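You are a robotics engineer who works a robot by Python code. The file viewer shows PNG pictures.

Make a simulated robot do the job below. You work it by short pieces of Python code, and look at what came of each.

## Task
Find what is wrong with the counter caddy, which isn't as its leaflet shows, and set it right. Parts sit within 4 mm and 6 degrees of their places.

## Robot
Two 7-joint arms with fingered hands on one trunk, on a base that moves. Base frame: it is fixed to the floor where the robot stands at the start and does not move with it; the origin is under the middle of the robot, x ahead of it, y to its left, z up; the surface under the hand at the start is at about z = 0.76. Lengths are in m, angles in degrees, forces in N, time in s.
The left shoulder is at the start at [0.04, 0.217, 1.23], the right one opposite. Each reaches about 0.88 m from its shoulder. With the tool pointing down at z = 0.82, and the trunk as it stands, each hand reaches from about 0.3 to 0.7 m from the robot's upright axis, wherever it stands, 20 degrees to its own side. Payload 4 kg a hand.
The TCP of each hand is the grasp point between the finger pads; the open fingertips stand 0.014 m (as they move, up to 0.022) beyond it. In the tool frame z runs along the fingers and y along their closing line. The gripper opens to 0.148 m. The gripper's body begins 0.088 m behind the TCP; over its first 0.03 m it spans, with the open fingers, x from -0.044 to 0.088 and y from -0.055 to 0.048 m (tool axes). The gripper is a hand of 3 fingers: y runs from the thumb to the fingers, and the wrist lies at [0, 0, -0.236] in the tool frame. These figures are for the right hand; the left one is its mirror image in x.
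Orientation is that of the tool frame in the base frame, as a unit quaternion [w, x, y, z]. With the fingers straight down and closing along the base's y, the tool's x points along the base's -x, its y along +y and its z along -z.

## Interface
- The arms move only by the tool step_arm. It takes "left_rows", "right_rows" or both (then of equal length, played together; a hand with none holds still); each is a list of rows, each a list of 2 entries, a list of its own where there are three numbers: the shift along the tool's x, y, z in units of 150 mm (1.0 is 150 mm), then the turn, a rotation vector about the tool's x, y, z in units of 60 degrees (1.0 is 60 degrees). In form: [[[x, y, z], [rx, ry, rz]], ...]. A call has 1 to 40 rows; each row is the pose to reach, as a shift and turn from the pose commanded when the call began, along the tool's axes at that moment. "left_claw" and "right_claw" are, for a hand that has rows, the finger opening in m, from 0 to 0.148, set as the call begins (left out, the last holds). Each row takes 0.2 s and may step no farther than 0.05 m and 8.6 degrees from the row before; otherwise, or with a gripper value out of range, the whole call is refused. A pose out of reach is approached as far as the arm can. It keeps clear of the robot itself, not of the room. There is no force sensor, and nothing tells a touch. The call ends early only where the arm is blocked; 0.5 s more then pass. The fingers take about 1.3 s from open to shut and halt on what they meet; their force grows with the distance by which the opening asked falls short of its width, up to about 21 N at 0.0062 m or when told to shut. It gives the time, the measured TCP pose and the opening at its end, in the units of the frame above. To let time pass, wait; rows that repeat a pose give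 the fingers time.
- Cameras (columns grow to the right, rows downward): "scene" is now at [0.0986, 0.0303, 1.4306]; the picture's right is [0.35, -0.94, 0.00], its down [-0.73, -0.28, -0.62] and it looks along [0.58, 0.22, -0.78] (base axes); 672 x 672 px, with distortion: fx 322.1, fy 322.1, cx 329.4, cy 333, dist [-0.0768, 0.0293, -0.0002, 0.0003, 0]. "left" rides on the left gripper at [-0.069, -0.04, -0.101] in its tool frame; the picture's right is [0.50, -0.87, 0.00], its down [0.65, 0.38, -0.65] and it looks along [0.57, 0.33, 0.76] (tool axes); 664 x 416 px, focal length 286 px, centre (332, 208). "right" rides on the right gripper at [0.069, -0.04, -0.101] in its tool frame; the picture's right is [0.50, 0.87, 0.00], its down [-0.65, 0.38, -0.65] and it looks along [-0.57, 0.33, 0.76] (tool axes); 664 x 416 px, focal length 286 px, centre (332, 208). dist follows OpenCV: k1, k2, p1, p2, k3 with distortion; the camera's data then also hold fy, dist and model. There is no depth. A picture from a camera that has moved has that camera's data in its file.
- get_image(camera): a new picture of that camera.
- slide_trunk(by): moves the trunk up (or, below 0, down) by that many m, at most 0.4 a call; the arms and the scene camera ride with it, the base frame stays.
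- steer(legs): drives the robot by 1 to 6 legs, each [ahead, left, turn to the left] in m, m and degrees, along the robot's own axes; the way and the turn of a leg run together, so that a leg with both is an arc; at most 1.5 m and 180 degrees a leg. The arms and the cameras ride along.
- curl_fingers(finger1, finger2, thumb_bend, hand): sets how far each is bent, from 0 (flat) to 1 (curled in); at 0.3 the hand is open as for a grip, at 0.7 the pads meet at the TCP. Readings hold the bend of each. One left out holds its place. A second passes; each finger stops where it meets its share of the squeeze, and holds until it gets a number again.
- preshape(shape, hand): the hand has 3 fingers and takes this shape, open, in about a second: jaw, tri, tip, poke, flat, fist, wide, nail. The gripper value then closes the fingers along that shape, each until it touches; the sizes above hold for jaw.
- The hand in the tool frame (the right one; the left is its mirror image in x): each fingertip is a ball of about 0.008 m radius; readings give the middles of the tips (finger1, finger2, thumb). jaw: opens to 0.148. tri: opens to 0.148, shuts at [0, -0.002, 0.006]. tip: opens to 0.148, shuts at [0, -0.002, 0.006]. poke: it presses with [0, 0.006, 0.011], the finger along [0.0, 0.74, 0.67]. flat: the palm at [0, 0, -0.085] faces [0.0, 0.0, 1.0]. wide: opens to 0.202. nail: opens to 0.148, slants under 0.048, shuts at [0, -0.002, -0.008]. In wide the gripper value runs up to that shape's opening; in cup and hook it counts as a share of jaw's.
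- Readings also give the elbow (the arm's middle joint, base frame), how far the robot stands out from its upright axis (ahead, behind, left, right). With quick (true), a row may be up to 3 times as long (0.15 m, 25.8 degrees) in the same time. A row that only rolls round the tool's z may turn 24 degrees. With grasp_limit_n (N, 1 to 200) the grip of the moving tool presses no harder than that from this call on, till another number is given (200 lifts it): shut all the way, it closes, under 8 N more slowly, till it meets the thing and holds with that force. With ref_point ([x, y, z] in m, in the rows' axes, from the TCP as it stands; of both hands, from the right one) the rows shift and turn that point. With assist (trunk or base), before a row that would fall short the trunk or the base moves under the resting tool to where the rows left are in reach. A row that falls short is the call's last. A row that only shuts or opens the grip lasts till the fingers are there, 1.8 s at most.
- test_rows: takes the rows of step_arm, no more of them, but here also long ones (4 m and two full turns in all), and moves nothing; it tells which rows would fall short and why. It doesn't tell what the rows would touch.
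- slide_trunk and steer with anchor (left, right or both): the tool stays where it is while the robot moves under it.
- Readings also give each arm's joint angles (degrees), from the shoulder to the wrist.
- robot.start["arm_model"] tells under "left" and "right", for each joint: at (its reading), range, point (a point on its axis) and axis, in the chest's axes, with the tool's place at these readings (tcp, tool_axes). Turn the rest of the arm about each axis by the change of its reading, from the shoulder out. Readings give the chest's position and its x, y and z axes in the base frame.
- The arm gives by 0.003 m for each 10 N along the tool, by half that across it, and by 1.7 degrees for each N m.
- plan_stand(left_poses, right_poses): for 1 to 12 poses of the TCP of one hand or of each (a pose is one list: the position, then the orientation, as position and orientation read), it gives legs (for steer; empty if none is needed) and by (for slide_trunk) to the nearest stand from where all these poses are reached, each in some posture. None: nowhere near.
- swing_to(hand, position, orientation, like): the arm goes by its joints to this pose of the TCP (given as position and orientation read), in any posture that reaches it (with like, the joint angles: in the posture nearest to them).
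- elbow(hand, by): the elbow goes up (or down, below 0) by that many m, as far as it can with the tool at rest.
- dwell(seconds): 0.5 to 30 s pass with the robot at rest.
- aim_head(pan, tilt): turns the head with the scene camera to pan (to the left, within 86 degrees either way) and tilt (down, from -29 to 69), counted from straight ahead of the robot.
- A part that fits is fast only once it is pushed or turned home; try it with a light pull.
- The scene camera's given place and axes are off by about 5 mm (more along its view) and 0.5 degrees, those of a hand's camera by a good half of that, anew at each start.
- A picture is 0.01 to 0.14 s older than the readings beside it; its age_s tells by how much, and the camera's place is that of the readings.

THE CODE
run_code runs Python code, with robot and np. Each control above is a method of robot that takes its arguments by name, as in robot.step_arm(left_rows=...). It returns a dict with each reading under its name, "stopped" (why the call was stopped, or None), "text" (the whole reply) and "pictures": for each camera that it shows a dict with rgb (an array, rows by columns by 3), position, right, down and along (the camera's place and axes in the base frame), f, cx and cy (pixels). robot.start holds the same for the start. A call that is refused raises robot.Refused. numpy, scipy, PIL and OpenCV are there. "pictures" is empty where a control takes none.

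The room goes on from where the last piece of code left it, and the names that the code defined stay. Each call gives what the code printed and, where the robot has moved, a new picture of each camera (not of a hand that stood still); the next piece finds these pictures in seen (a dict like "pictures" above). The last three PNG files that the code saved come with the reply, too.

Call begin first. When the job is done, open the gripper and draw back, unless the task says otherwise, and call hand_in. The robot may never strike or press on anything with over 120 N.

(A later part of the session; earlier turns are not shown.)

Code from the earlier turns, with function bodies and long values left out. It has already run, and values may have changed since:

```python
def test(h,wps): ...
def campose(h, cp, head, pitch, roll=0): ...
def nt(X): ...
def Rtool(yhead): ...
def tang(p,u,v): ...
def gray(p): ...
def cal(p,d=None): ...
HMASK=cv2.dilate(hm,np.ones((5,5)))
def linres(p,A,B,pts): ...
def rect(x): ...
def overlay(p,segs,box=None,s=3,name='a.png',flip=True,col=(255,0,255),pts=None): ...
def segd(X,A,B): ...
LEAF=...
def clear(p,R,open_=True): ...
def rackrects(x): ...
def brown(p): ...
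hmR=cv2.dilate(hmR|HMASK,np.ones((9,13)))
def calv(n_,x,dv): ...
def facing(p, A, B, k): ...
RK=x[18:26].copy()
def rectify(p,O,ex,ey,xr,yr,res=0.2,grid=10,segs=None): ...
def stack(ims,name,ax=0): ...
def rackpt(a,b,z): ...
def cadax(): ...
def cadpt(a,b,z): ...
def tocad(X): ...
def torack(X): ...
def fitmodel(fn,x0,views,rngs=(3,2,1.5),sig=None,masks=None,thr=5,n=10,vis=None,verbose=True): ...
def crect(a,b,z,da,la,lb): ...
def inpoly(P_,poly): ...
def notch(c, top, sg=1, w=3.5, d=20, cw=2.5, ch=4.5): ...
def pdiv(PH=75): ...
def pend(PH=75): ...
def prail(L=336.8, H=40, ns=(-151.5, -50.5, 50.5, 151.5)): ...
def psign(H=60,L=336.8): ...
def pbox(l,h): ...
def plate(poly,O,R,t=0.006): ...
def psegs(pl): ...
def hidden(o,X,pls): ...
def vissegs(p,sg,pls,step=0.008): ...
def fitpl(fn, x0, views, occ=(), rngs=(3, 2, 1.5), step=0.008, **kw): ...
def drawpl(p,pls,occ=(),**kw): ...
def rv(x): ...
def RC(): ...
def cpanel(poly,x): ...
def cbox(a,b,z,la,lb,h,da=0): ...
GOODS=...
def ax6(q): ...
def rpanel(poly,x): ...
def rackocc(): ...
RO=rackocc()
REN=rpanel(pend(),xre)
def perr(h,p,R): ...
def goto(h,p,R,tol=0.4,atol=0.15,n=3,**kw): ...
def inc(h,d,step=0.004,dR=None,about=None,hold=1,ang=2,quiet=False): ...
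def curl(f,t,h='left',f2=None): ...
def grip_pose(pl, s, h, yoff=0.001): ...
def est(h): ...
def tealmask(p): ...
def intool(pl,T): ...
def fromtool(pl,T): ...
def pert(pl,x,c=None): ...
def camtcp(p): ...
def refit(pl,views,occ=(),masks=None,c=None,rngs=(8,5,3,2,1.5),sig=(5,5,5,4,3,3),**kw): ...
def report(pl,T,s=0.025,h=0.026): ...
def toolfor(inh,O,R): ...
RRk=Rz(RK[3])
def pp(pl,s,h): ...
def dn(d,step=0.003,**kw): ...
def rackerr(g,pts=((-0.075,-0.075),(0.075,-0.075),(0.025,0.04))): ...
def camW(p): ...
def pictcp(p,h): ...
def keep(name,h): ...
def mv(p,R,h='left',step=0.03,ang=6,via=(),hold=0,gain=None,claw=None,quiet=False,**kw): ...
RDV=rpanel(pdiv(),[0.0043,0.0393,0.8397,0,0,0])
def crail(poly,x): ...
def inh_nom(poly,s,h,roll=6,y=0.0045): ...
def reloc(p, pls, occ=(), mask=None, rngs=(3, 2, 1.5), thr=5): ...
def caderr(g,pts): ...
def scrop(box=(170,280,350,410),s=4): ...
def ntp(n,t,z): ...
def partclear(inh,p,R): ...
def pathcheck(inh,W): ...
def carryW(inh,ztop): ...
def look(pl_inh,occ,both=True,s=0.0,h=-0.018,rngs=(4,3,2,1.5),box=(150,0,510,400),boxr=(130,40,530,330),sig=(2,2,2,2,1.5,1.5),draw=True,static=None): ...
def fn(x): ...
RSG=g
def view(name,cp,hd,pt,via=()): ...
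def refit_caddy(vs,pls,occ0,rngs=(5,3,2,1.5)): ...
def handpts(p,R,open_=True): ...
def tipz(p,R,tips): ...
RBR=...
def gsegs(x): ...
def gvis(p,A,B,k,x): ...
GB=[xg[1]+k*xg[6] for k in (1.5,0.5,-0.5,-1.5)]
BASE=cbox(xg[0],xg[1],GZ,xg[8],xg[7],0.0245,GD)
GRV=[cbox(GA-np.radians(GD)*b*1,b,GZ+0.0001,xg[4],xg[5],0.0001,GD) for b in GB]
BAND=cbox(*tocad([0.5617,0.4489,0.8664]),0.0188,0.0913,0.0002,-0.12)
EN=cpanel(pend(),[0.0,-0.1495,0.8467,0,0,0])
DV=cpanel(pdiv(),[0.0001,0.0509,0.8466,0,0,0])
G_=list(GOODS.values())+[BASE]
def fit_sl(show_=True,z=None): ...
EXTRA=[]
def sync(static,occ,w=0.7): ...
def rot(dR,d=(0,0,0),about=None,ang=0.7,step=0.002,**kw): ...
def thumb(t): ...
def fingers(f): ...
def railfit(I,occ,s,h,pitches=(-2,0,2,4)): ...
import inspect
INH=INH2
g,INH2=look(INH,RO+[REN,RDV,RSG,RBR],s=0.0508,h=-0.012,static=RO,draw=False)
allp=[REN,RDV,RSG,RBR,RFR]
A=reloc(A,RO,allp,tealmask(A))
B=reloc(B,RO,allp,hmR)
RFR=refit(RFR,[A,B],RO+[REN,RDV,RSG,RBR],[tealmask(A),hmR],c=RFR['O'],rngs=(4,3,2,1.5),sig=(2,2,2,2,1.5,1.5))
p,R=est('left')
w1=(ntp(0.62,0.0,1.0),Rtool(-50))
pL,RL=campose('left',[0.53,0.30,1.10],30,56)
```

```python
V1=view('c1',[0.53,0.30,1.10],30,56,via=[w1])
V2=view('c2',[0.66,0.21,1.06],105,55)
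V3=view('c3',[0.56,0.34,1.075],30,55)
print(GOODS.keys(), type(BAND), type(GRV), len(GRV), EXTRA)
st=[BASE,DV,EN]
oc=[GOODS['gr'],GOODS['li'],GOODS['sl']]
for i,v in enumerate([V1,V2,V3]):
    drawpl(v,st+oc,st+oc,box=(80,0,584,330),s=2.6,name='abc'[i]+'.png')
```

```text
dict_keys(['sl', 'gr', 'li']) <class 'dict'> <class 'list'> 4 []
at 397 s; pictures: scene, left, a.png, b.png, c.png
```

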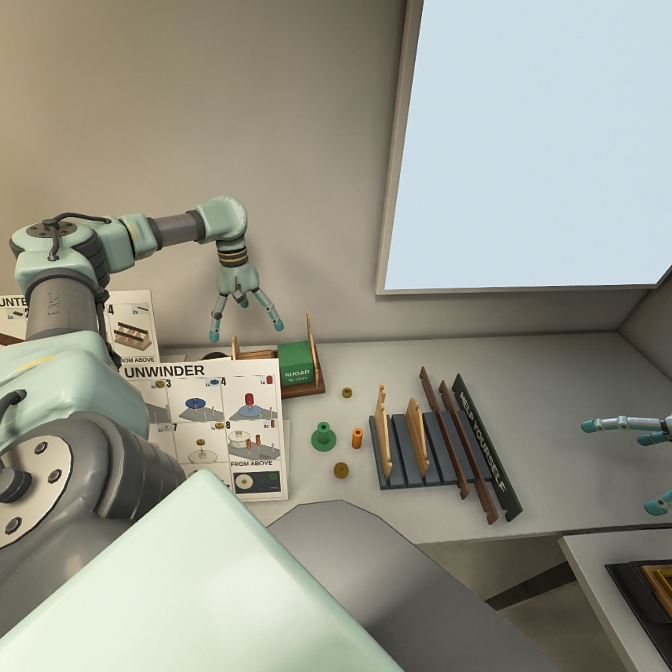

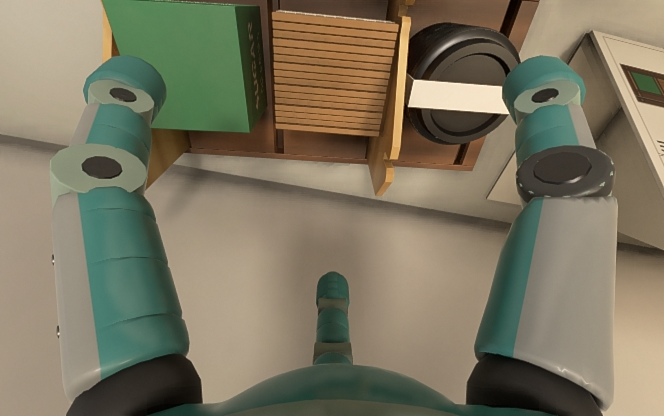

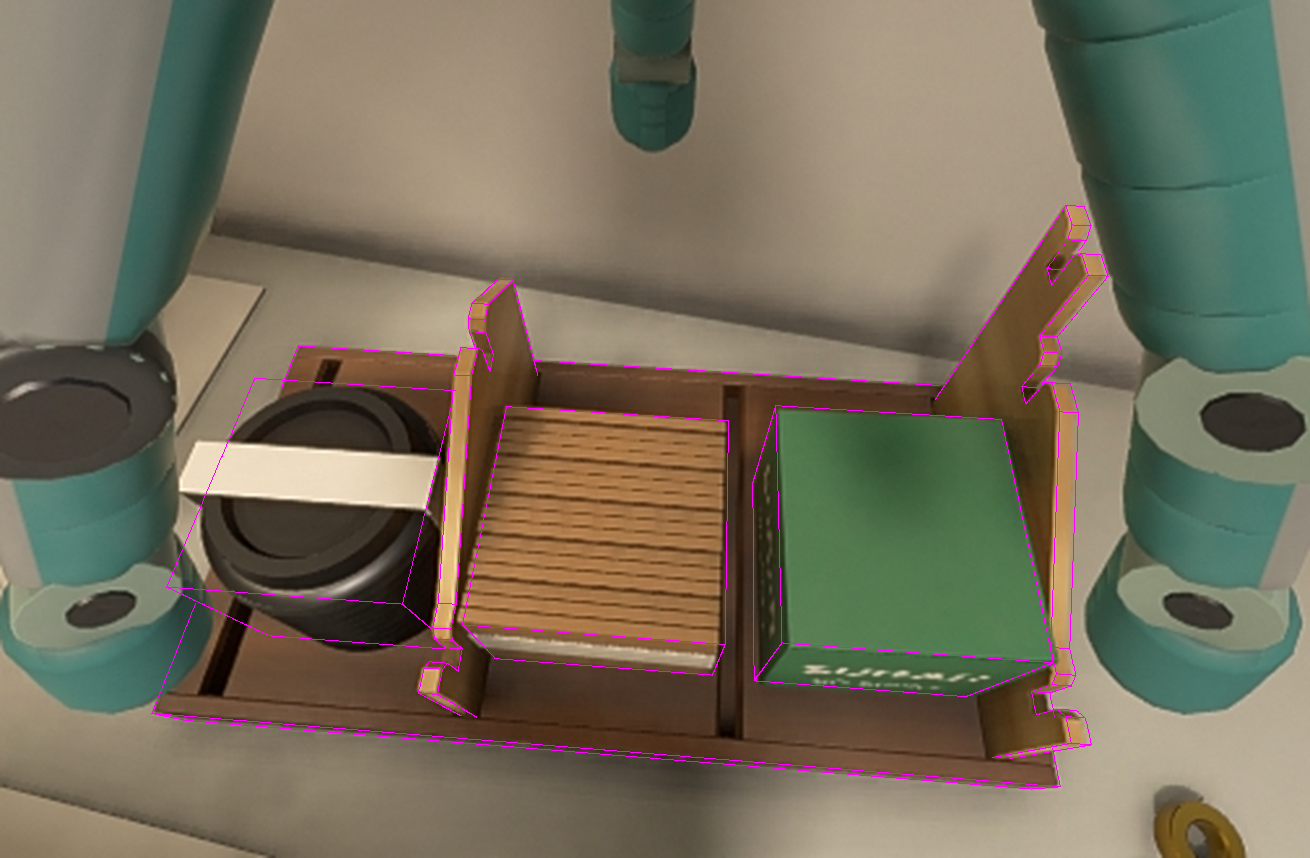

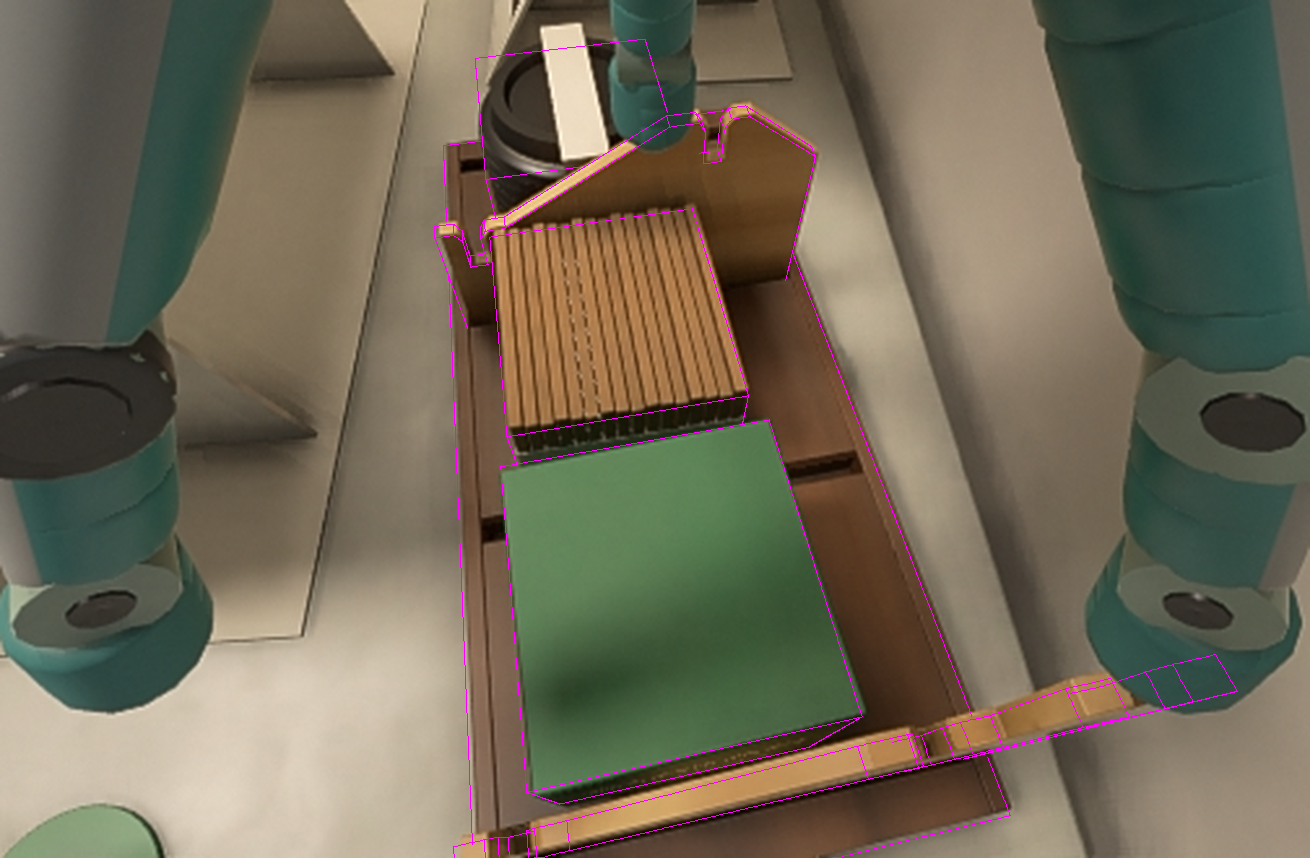

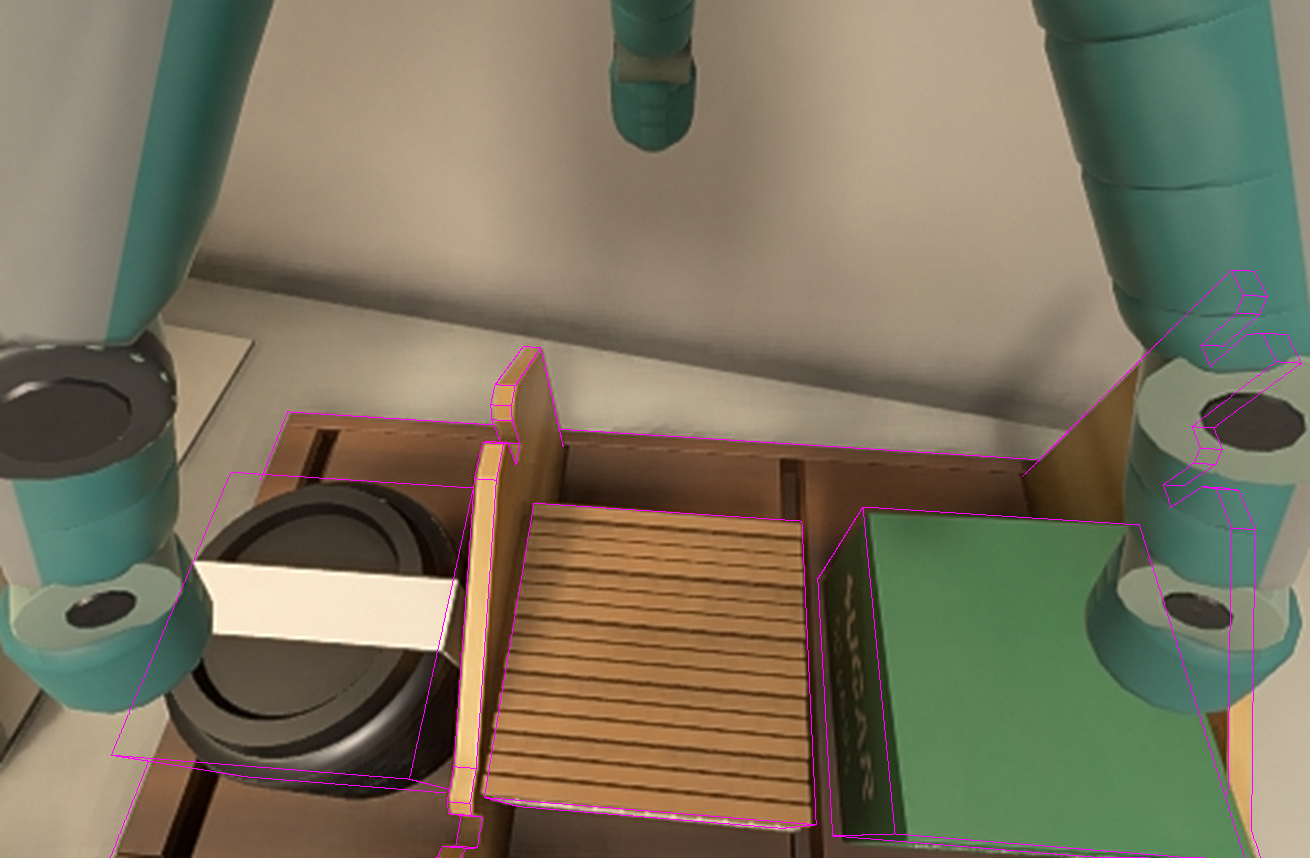

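```python
Vs=[V1,V2,V3]
goods=[GOODS['gr'],GOODS['li'],GOODS['sl']]
Vr=[reloc(v,[BASE]+GRV[::2] if False else [BASE,DV,EN],goods,HMASK) for v in Vs]
o=refit_caddy(Vr,[DV,EN],[BASE]+goods)
def fitgood(k,vs,extra=()):
    oc=[GOODS[j] for j in GOODS if j!=k]+[BASE,DV,EN]+list(extra)
    g=refit(GOODS[k],vs,oc,[HMASK]*len(vs),rngs=(4,3,2,1.5),sig=(3,3,0.3,0.2,0.2,2),verbose=False)
    print(k,np.round(tocad(g['O'])*1000,1),'was',np.round(tocad(GOODS[k]['O'])*1000,1),'yaw',round(float(np.degrees(np.arctan2(*(RC().T@g['R'][:,0])[[1,0]]))),2),round(float(np.degrees(np.arctan2(*(RC().T@GOODS[k]['R'][:,0])[[1,0]]))),2))
    return g
gs=fitgood('sl',Vr); gg=fitgood('gr',Vr)
for v in Vr:
    fitgood('sl',[v]); fitgood('gr',[v])
print(G_)
```

```text
reloc [-0.04 -0.71  0.68 -0.01 -0.01  0.07]
reloc [-0.41 -1.64 -0.18 -0.01  0.03  0.04]
reloc [-0.28  0.01  0.67  0.02  0.    0.05]
O [  0.3  51.  846.3] up [-0.06  0.03] dir -0.13
O [  -0.1 -149.4  846.8] up [0.13 0.04] dir -0.16
sl [-14.4   2.4 846.5] was [-14.2   1.4 846.6] yaw -0.83 -0.06
gr [ -15.1 -100.8  860.2] was [-14.4 -98.8 860.2] yaw 0.98 -0.0
sl [-14.1   2.4 846.3] was [-14.2   1.4 846.6] yaw -0.89 -0.06
gr [ -14.9 -100.9  859.9] was [-14.4 -98.8 860.2] yaw 1.05 -0.0
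sl [-14.4   2.3 846.5] was [-14.2   1.4 846.6] yaw -0.63 -0.06
gr [ -15.3 -100.4  860.1] was [-14.4 -98.8 860.2] yaw 1.14 -0.0
sl [-14.6   2.4 846.6] was [-14.2   1.4 846.6] yaw -0.84 -0.06
gr [ -15.  -101.   859.9] was [-14.4 -98.8 860.2] yaw 0.99 -0.0
[{'poly': array([[-0.04 , -0.062],
       [ 0.04 , -0.062],
       [ 0.04 ,  0.   ],
       [-0.04 ,  0.   ]]), 'O': array([0.6041, 0.3612, 0.8466]), 'R': array([[ 0.9   , -0.4359,  0.    ],
       [ 0.4359,  0.9   ,  0.    ],
       [ 0.    ,  0.    ,  1.    ]]), 't': 0.086}, {'poly': array([[-0.0408, -0.0757],
       [ 0.0408, -0.0757],
       [ 0.0408,  0.    ],
       [-0.0408,  0.    ]]), 'O': array([0.6477, 0.2709, 0.8602]), 'R': array([[ 0.8996, -0.4368,  0.    ],
       [ 0.4368,  0.8996,  0.    ],
       [ 0.    ,  0.    ,  1.    ]]), 't': 0.0819}, {'poly': array([[-0.038, -0.076],
       [ 0.038, -0.076],
       [ 0.038,  0.   ],
       [-0.038,  0.   ]]), 'O': array([0.5617, 0.4489, 0.861 ]), 'R': array([[ 0.8996, -0.4368,  0.    ],
       [ 0.4368,  0.8996,  0.    ],
       [ 0.    ,  0.    ,  1.    ]]), 't': 0.076}, {'poly': array([[-0.0827, -0.0245],
       [ 0.0827, -0.0245],
       [ 0.0827,  0.    ],
       [-0.0827,  0.    ]]), 'O': array([0.6173, 0.3673, 0.7845]), 'R': array([[ 0.9004, -0.4351,  0.    ],
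       [ 0.4351,  0.9004,  0.    ],
       [ 0.    ,  0.    ,  1.    ]]), 't': np.float64(0.3410822749103087)}]
at 397 s; pictures: none, as the robot has not moved
```

```python
GOODS['sl']=gs; GOODS['gr']=gg; DV,EN=o
print(np.round(pend()*1000,1).tolist()); print(np.round(pdiv()*1000,1).tolist())
print(LEAF)
for nm,inh in [('wide',inh_nom(pend(),0.025,0.026,6,0.004)),('jaw',inh_nom(pend(),0.013,0.026,-2,-0.004))]:
    for dz in (0,0.03,0.06,0.1,0.14):
        p,R=toolfor(inh,cadpt(0,GB[0],0.8466+dz),RC())
        print(nm,dz,np.round(p,3),clear(p,R,False),np.round(partclear(inh,p,R),3))
print(np.round(tocad(BAND['O'])*1000,1),BAND['poly'],BAND['t'])
```

```text
[[-75.0, -75.0], [75.0, -75.0], [75.0, 75.0], [66.5, 75.0], [64.0, 70.5], [64.0, 55.0], [57.0, 55.0], [57.0, 70.5], [54.5, 75.0], [46.0, 75.0], [46.0, 40.0], [39.3, 40.0], [36.8, 35.5], [36.8, 20.0], [29.8, 20.0], [29.8, 35.5], [27.3, 40.0], [16.5, 40.0], [-48.0, 0.0], [-55.8, 0.0], [-58.3, -4.5], [-58.3, -20.0], [-65.3, -20.0], [-65.3, -4.5], [-67.8, 0.0], [-75.0, 0.0]]
[[-75.0, -75.0], [75.0, -75.0], [75.0, 16.0], [46.0, 40.0], [39.3, 40.0], [36.8, 35.5], [36.8, 20.0], [29.8, 20.0], [29.8, 35.5], [27.3, 40.0], [16.5, 40.0], [-48.0, 0.0], [-55.8, 0.0], [-58.3, -4.5], [-58.3, -20.0], [-65.3, -20.0], [-65.3, -4.5], [-67.8, 0.0], [-75.0, 0.0]]
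[((0.345, 0.624, 1.03), (0.475, 0.226, 1.03), (0.197, 0.583, 0.76), (0.33, 0.188, 0.76)), ((0.45, 0.99, 1.03), (0.6, 0.61, 1.03), (0.33, 0.95, 0.76), (0.455, 0.56, 0.76))]
wide 0 [0.572 0.517 0.878] {'leaf': 0.009, 'wall': 0.077, 'zmin': 0.861} [0.084 0.075 0.772]
wide 0.03 [0.572 0.517 0.908] {'leaf': 0.014, 'wall': 0.077, 'zmin': 0.891} [0.081 0.075 0.802]
wide 0.06 [0.572 0.517 0.938] {'leaf': 0.024, 'wall': 0.077, 'zmin': 0.921} [0.079 0.075 0.832]
wide 0.1 [0.572 0.517 0.978] {'leaf': 0.04, 'wall': 0.077, 'zmin': 0.961} [0.078 0.075 0.872]
wide 0.14 [0.572 0.517 1.018] {'leaf': 0.059, 'wall': 0.077, 'zmin': 1.001} [0.079 0.075 0.912]
jaw 0 [0.565 0.504 0.878] {'leaf': 0.027, 'wall': 0.087, 'zmin': 0.863} [0.084 0.075 0.772]
jaw 0.03 [0.565 0.504 0.908] {'leaf': 0.034, 'wall': 0.087, 'zmin': 0.893} [0.081 0.075 0.802]
jaw 0.06 [0.565 0.504 0.938] {'leaf': 0.044, 'wall': 0.087, 'zmin': 0.923} [0.079 0.075 0.832]
jaw 0.1 [0.565 0.504 0.978] {'leaf': 0.059, 'wall': 0.087, 'zmin': 0.963} [0.078 0.075 0.872]
jaw 0.14 [0.565 0.504 1.018] {'leaf': 0.076, 'wall': 0.087, 'zmin': 1.003} [0.079 0.075 0.912]
[-14.   98.9 866.4] [[-0.0094 -0.0002]
 [ 0.0094 -0.0002]
 [ 0.0094  0.    ]
 [-0.0094  0.    ]] 0.0913
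at 397 s; pictures: none, as the robot has not moved
```

```python
INE=inh_nom(pend(),0.016,0.028,-2,-0.004)
pg,Rg=toolfor(INE,REN['O'],REN['R'])
print(pg,clear(pg,Rg,False))
w0=(ntp(0.66,0.25,1.03),Rtool(-40)); w1=(ntp(0.62,0.0,1.02),Rtool(-60)); w2=(pg+[0,0,0.11],Rg)
pathcheck(None,[w0,w1,w2])
test('left',[w0,w1,w2,(pg,Rg)])
```

```text
[0.5085 0.0158 0.8733] {'leaf': 0.152, 'wall': 0.255, 'zmin': 0.858}
part leaf/wall/zmin, hand leaf/wall [9.    9.    9.    0.088 0.074]
part leaf/wall/zmin, hand leaf/wall [9.    9.    9.    0.075 0.128]
part leaf/wall/zmin, hand leaf/wall [9.    9.    9.    0.066 0.19 ]
every row is in reach
left fingertips at the last pose, as now bent (base frame): [[0.455, -0.047, 0.867], [0.59, -0.002, 0.866], [0.483, 0.092, 0.87]]
at 397 s; pictures: scene
```

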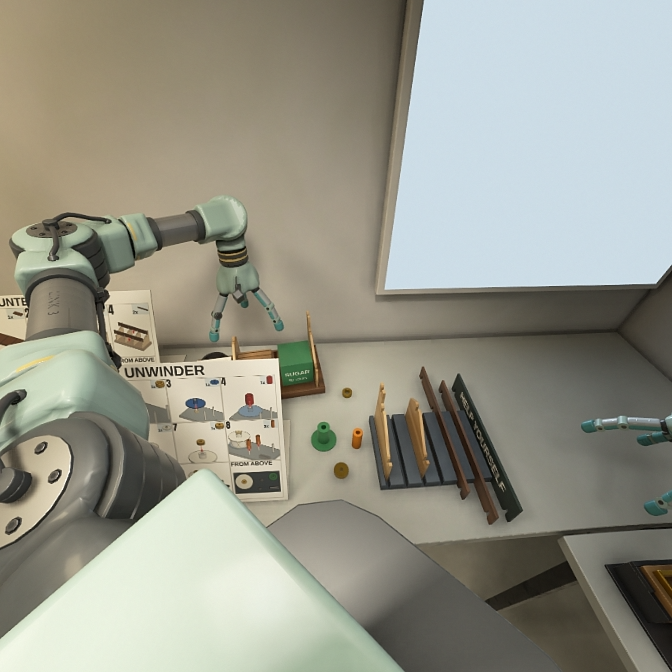

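```python
mv(*w2,via=[w0,w1],step=0.03,ang=5)
mv(*w2,claw=0.045,hold=3,quiet=True)
A=sync(RO,[REN,RDV,RSG,RBR,RFR])
B=reloc(cal(keep('curr','right')),RO,[REN,RDV,RSG,RBR,RFR],hmR)
g=refit(REN,[A,B],RO+[RDV,RSG,RBR,RFR],[tealmask(A),hmR],rngs=(3,2,1.5),sig=(2,2,2,2,1.5,1.5))
rackerr(g); rackerr(REN)
drawpl(A,[g,RDV]+RO,RO+[g,RDV],box=(100,0,564,400),s=2.4,name='a.png')
```

```text
left [0.5077 0.0159 0.9861] err [-0.8  0.1  2.8] [-0.02 -0.01  0.37] tips [[-71.4, 41.0, 5.9], [70.3, 41.3, 6.4], [-0.5, -82.5, 6.1]]
reloc [-0.05 -0.38 -0.7   0.02  0.01 -0.02]
true-est [ 1.06 -1.   -0.63] [ 0.07 -0.01 -0.05]
reloc [-0.08 -1.38 -0.75 -0.03  0.01 -0.01]
fit [ 0.6368 -0.3112 -0.8367 -0.2706 -0.6979 -0.067 ] 
  sd [0.0984 0.0387 0.1573 0.0444 0.1404 0.0554] med 0.21 n 264 in 0.75
[array([-68.8, 113.5, 763.3]), array([ 81.2, 113.3, 764.2]), array([ 30.5, 114.3, 878.9])]
[array([-70.4, 114.1, 765. ]), array([ 79.6, 114.1, 764.1]), array([ 30.3, 114.4, 879.4])]
at 405 s; pictures: scene, left, a.png
```

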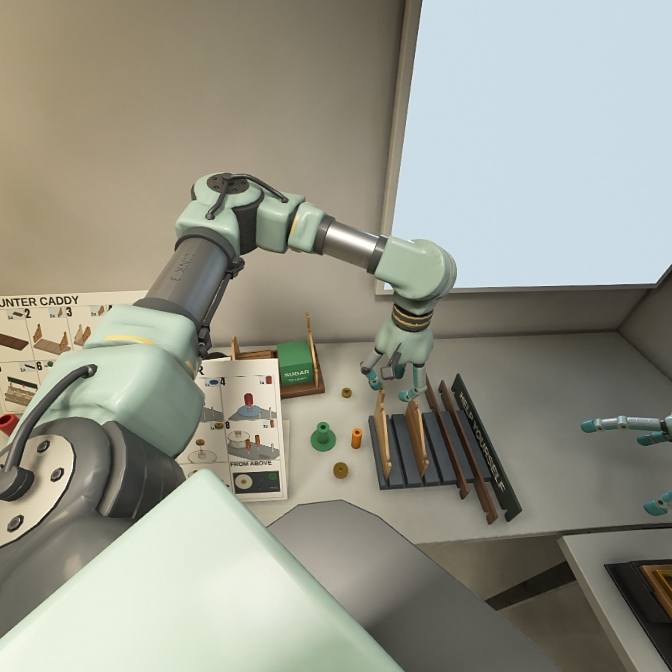

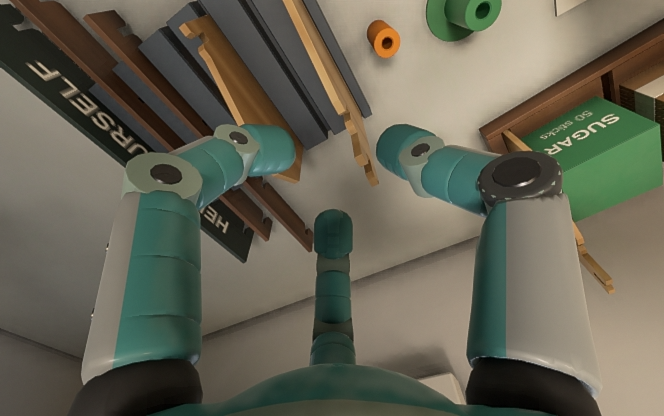

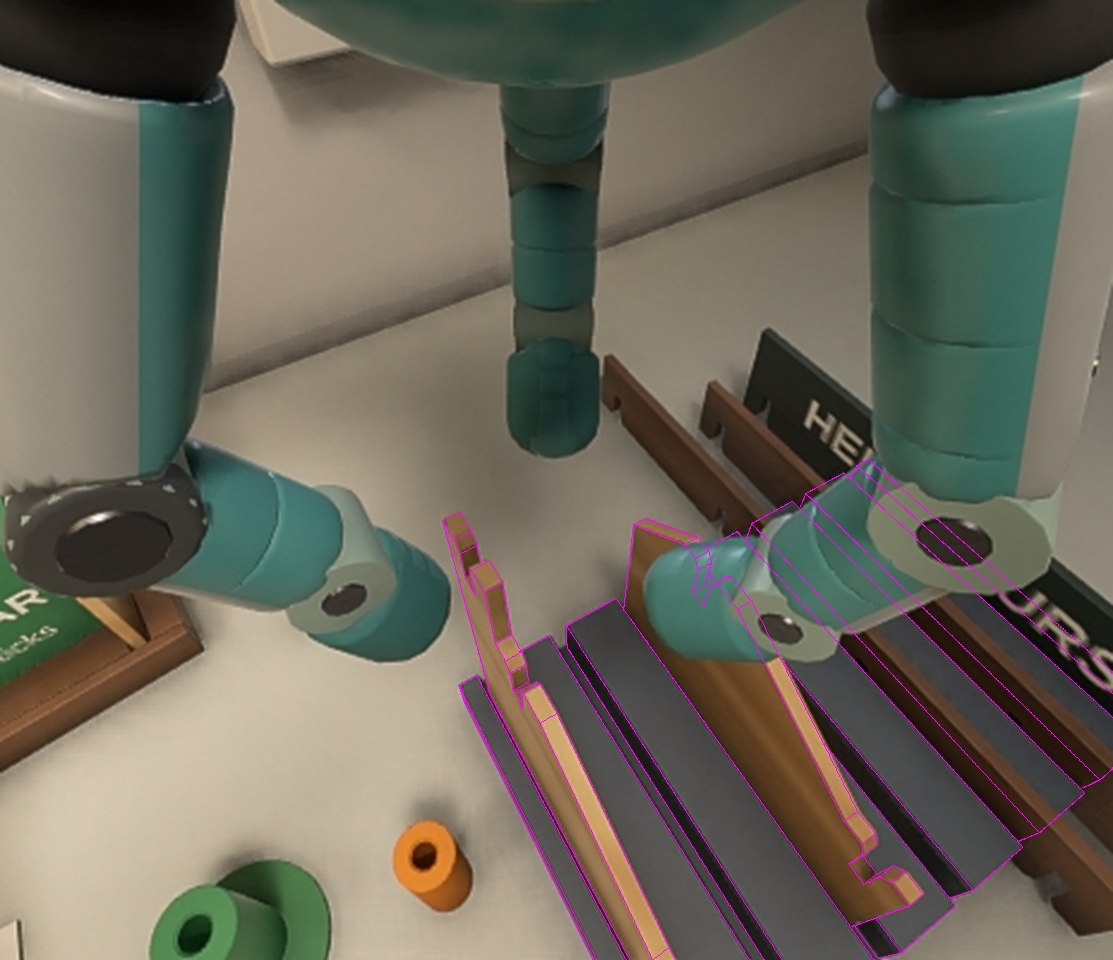

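```python
REN=plate(pend(),rackpt(0.0052,0.1140,0.8392),RRk)
pg,Rg=toolfor(INE,REN['O'],REN['R'])
mv(pg+[0,0,0.02],Rg,step=0.015)
A=sync(RO,[REN,RDV,RSG,RBR,RFR])
mv(pg,Rg,step=0.006,gain=0.4)
g,inh=look(intool(REN,est('left')),RO+[RDV,RSG,RBR,RFR],s=0.016,h=0.028,static=RO,boxr=(100,60,400,280))
```

```text
left [0.5089 0.0135 0.8926] err [ 0.3 -1.9 -0.4] [-0.01  0.05 -0.11] tips [[-25.8, 15.5, 5.8], [25.8, 15.1, 6.3], [-0.7, -30.2, 6.3]]
reloc [ 0.91 -0.19 -0.49  0.03 -0.02  0.01]
true-est [ 0.71 -0.32 -0.02] [ 0.02 -0.03  0.01]
left [0.5077 0.0167 0.8737] err [-0.9  1.3  0.6] [ 0.19  0.02 -0.06] tips [[-25.8, 15.5, 5.8], [25.8, 15.1, 6.3], [-0.7, -30.2, 6.3]]
reloc [ 0.8  -0.5  -0.59  0.01 -0.01  0.01]
reloc [-0.07 -1.42 -0.76 -0.03  0.02 -0.01]
fit [ 0.1108 -0.0753  0.8898 -0.3601 -0.3801 -0.007 ] 
  sd [0.1254 0.0364 0.0882 0.1157 0.1158 0.0627] med 0.35 n 237 in 0.69
grip point in tool mm [ 0.3 -3.3  5.4] rot [-2.47  0.35 -0.04]
at 408 s; pictures: scene, left, a.png, b.png
```

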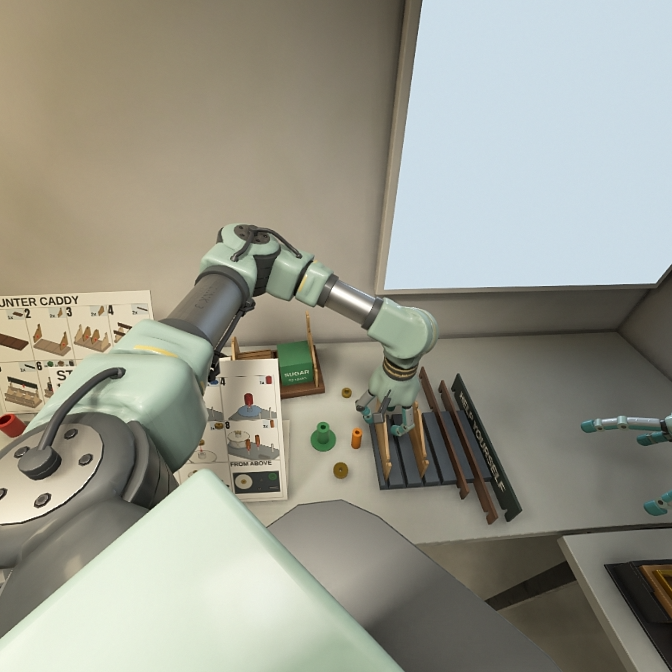

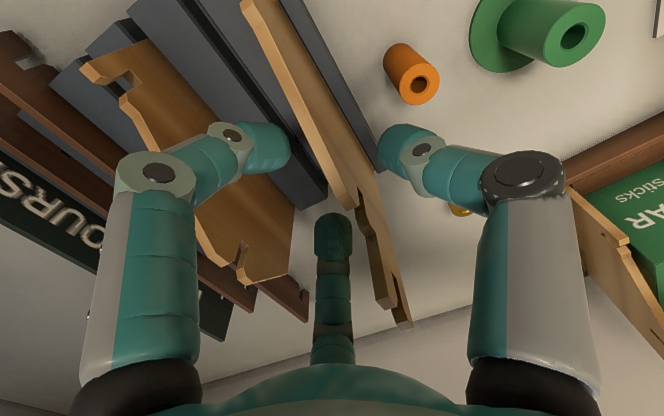

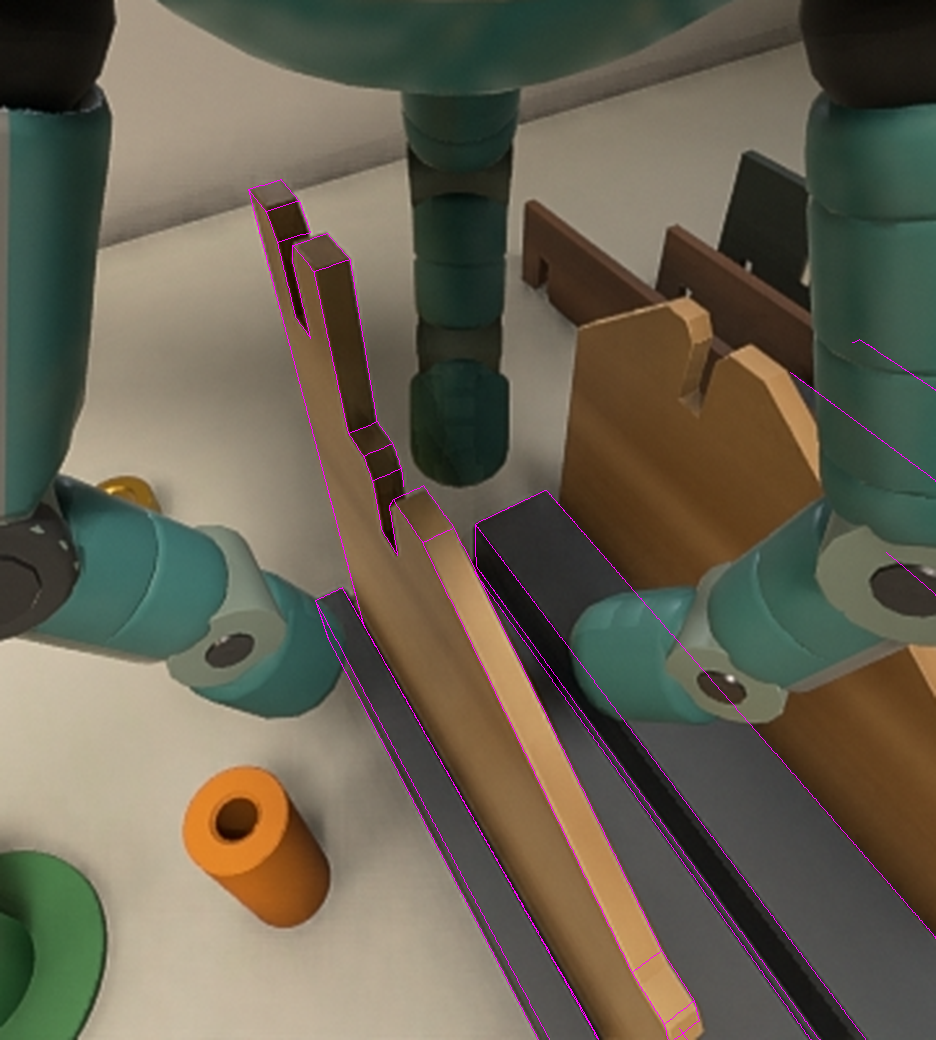

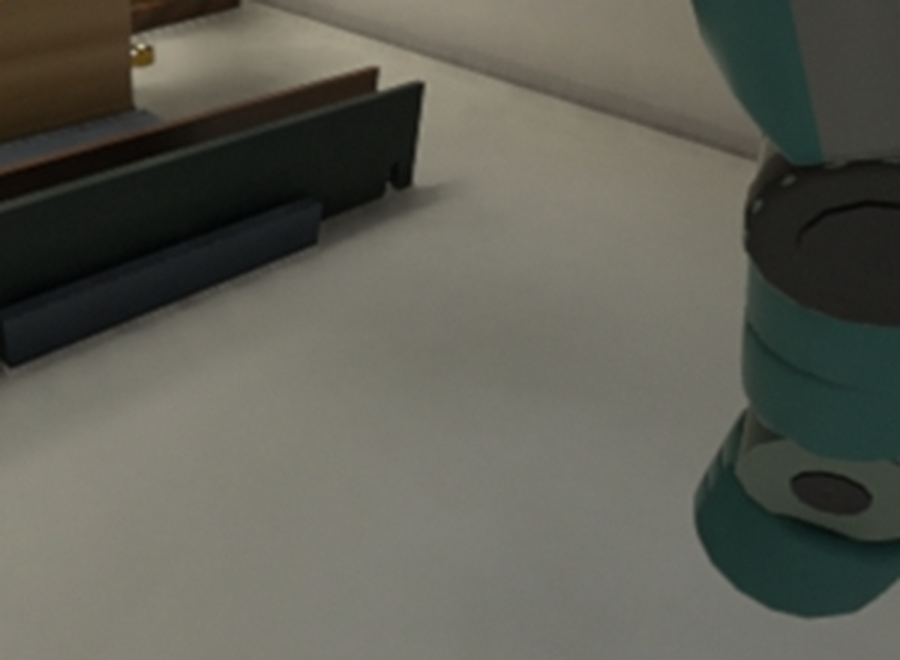

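```python
mv(*est('left'),claw=0.016,hold=2,gain=0)
mv(*est('left'),claw=0.0,hold=3,gain=0)
g,INE=look(inh,RO+[RDV,RSG,RBR,RFR],s=0.016,h=0.028,static=RO,draw=False)
dn([0,0,0.03],step=0.005,gain=0.3)
g,INE=look(INE,RO+[RDV,RSG,RBR,RFR],s=0.016,h=0.028,static=RO,boxr=(300,150,600,400))
rackerr(g)
```

```text
left [0.5076 0.0166 0.874 ] err [-0.6  0.7  0.7] [ 0.05 -0.02 -0.04] tips [[-6.7, 5.0, 2.2], [7.2, 5.1, 2.6], [-0.6, -14.0, 3.9]]
left [0.5076 0.0165 0.8737] err [-0.6  0.6  0.4] [ 0.04 -0.01 -0.05] tips [[-4.3, 4.5, 1.4], [5.1, 5.3, 2.4], [0.1, -12.2, 4.1]]
reloc [ 0.84 -0.42 -0.59  0.01 -0.01  0.01]
reloc [-0.08 -1.42 -0.76 -0.03  0.02 -0.01]
fit [-0.1418  0.5795 -0.0581 -0.6939 -0.4714 -0.2932] 
  sd [0.1248 0.0377 0.0949 0.0421 0.1203 0.0462] med 0.37 n 251 in 0.64
grip point in tool mm [ 0.2 -3.8  5.5] rot [-3.16  0.83  0.25]
left [0.5081 0.0153 0.9023] err [-0.1 -0.6 -1. ] [-0.11 -0.03 -0.02] tips [[-4.3, 4.5, 1.4], [5.1, 5.3, 2.4], [0.1, -12.2, 4.1]]
reloc [-0.1   0.22 -0.02  0.02  0.01  0.  ]
reloc [-0.03 -1.51 -0.74 -0.02  0.02 -0.02]
fit [0.0624 0.0634 0.165  1.5339 0.3294 0.4914] 
  sd [0.1081 0.0326 0.0821 0.0344 0.0978 0.0402] med 0.3 n 276 in 0.72
grip point in tool mm [ 0.2 -4.   5.2] rot [-1.63  0.49 -0.25]
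[array([-68.5, 115. , 794. ]), array([ 81.5, 115.5, 795.3]), array([ 30.4, 114.6, 909.9])]
at 413 s; pictures: scene, left, a.png, b.png
```

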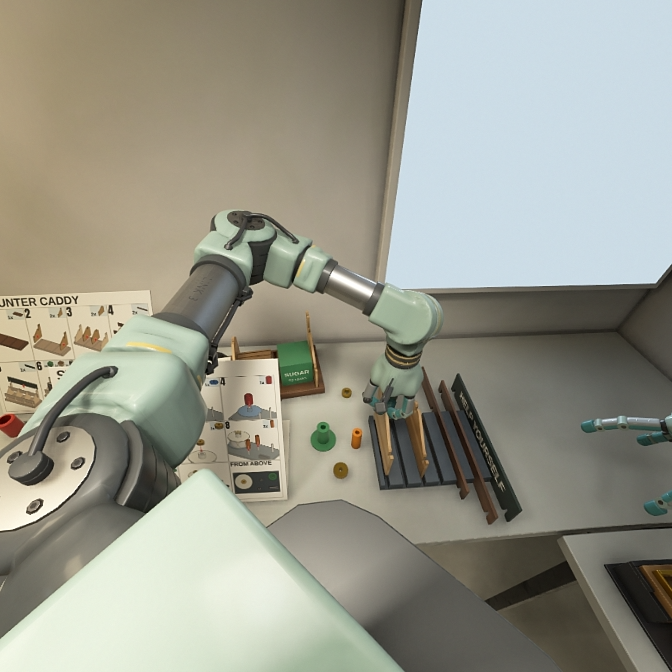

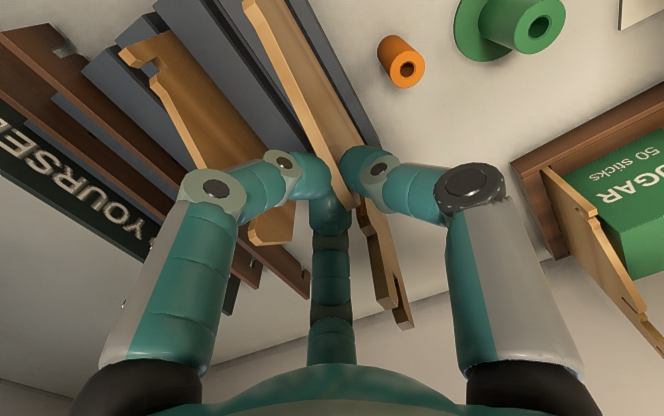

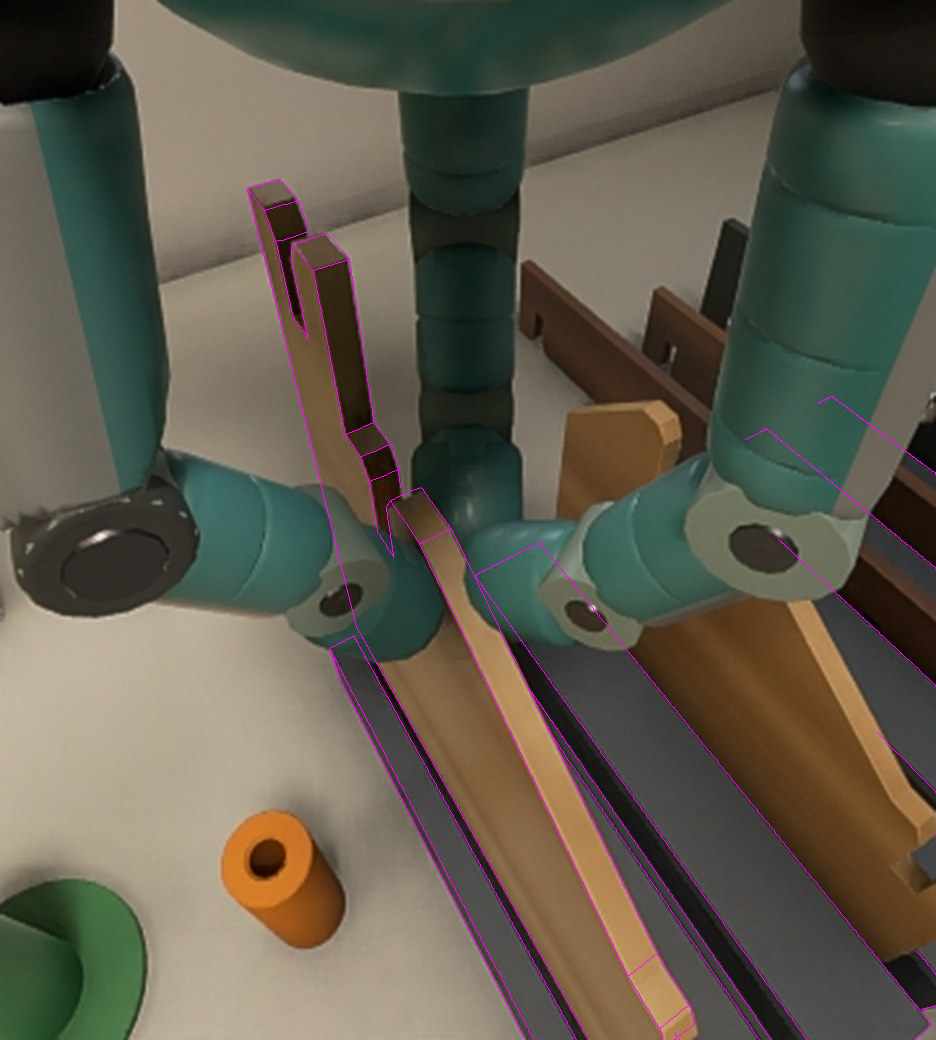

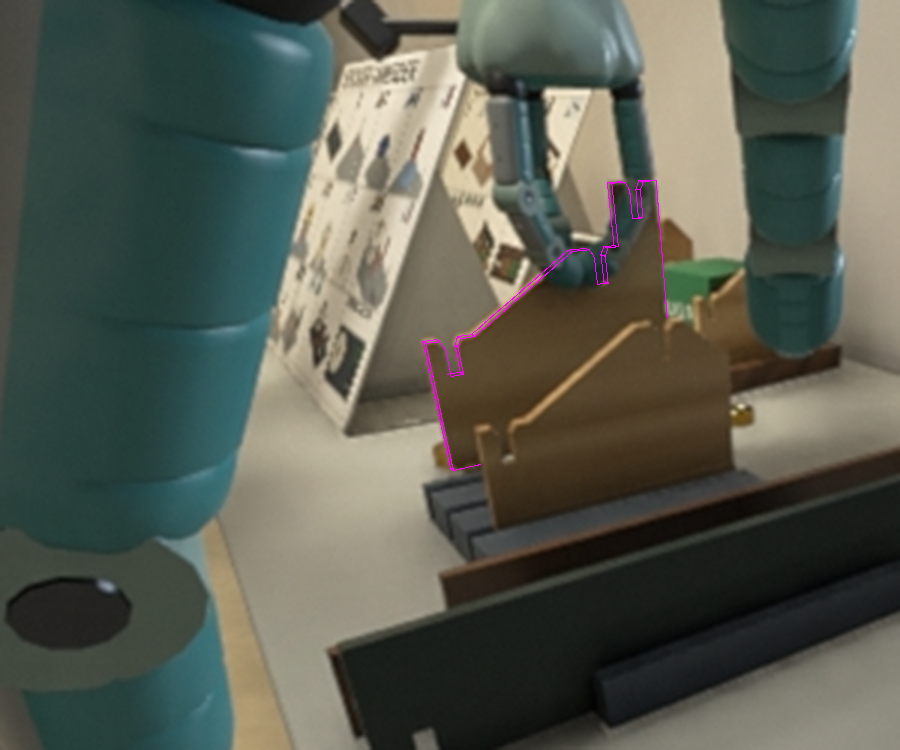

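```python
dn([0,0,0.05],step=0.01)
g,INE=look(INE,RO+[RDV,RSG,RBR,RFR],s=0.016,h=0.028,static=RO,boxr=(300,150,600,400))
rackerr(g)
WE=[toolfor(INE,rackpt(0.02,0.114,1.015),RRk),toolfor(INE,cadpt(0.0,-0.15,1.02),RC()),toolfor(INE,cadpt(0,0.05,1.02),RC()),toolfor(INE,cadpt(0,GB[0],1.0),RC())]
pathcheck(INE,WE); test('left',WE+[toolfor(INE,cadpt(0,GB[0],0.8466),RC())]);
```

```text
left [0.5076 0.0173 0.9526] err [-0.6  1.6 -0.4] [-0.04  0.02 -0.02] tips [[-4.3, 4.5, 1.4], [5.1, 5.3, 2.4], [0.1, -12.2, 4.1]]
reloc [ 0.51 -0.85 -0.39  0.   -0.02 -0.02]
reloc [-0.11 -1.35 -0.7  -0.03  0.01 -0.01]
fit [-0.6232  0.0901  0.0014 -0.0227 -0.4447  0.0944] 
  sd [0.1245 0.0358 0.0852 0.036  0.1019 0.0419] med 0.31 n 281 in 0.73
grip point in tool mm [-0.3 -4.1  5.2] rot [-1.65  0.94 -0.35]
[array([-68.3, 115.8, 842.4]), array([ 81.7, 116.5, 844.9]), array([ 29.8, 115.5, 959. ])]
part leaf/wall/zmin, hand leaf/wall [0.206 0.235 0.863 0.148 0.239]
part leaf/wall/zmin, hand leaf/wall [0.125 0.038 0.941 0.127 0.045]
part leaf/wall/zmin, hand leaf/wall [0.098 0.043 0.945 0.149 0.05 ]
part leaf/wall/zmin, hand leaf/wall [0.078 0.065 0.925 0.079 0.073]
every row is in reach
left fingertips at the last pose, as now bent (base frame): [[0.566, 0.498, 0.876], [0.575, 0.502, 0.876], [0.563, 0.515, 0.874]]
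at 415 s; pictures: scene, left, a.png, b.png
```

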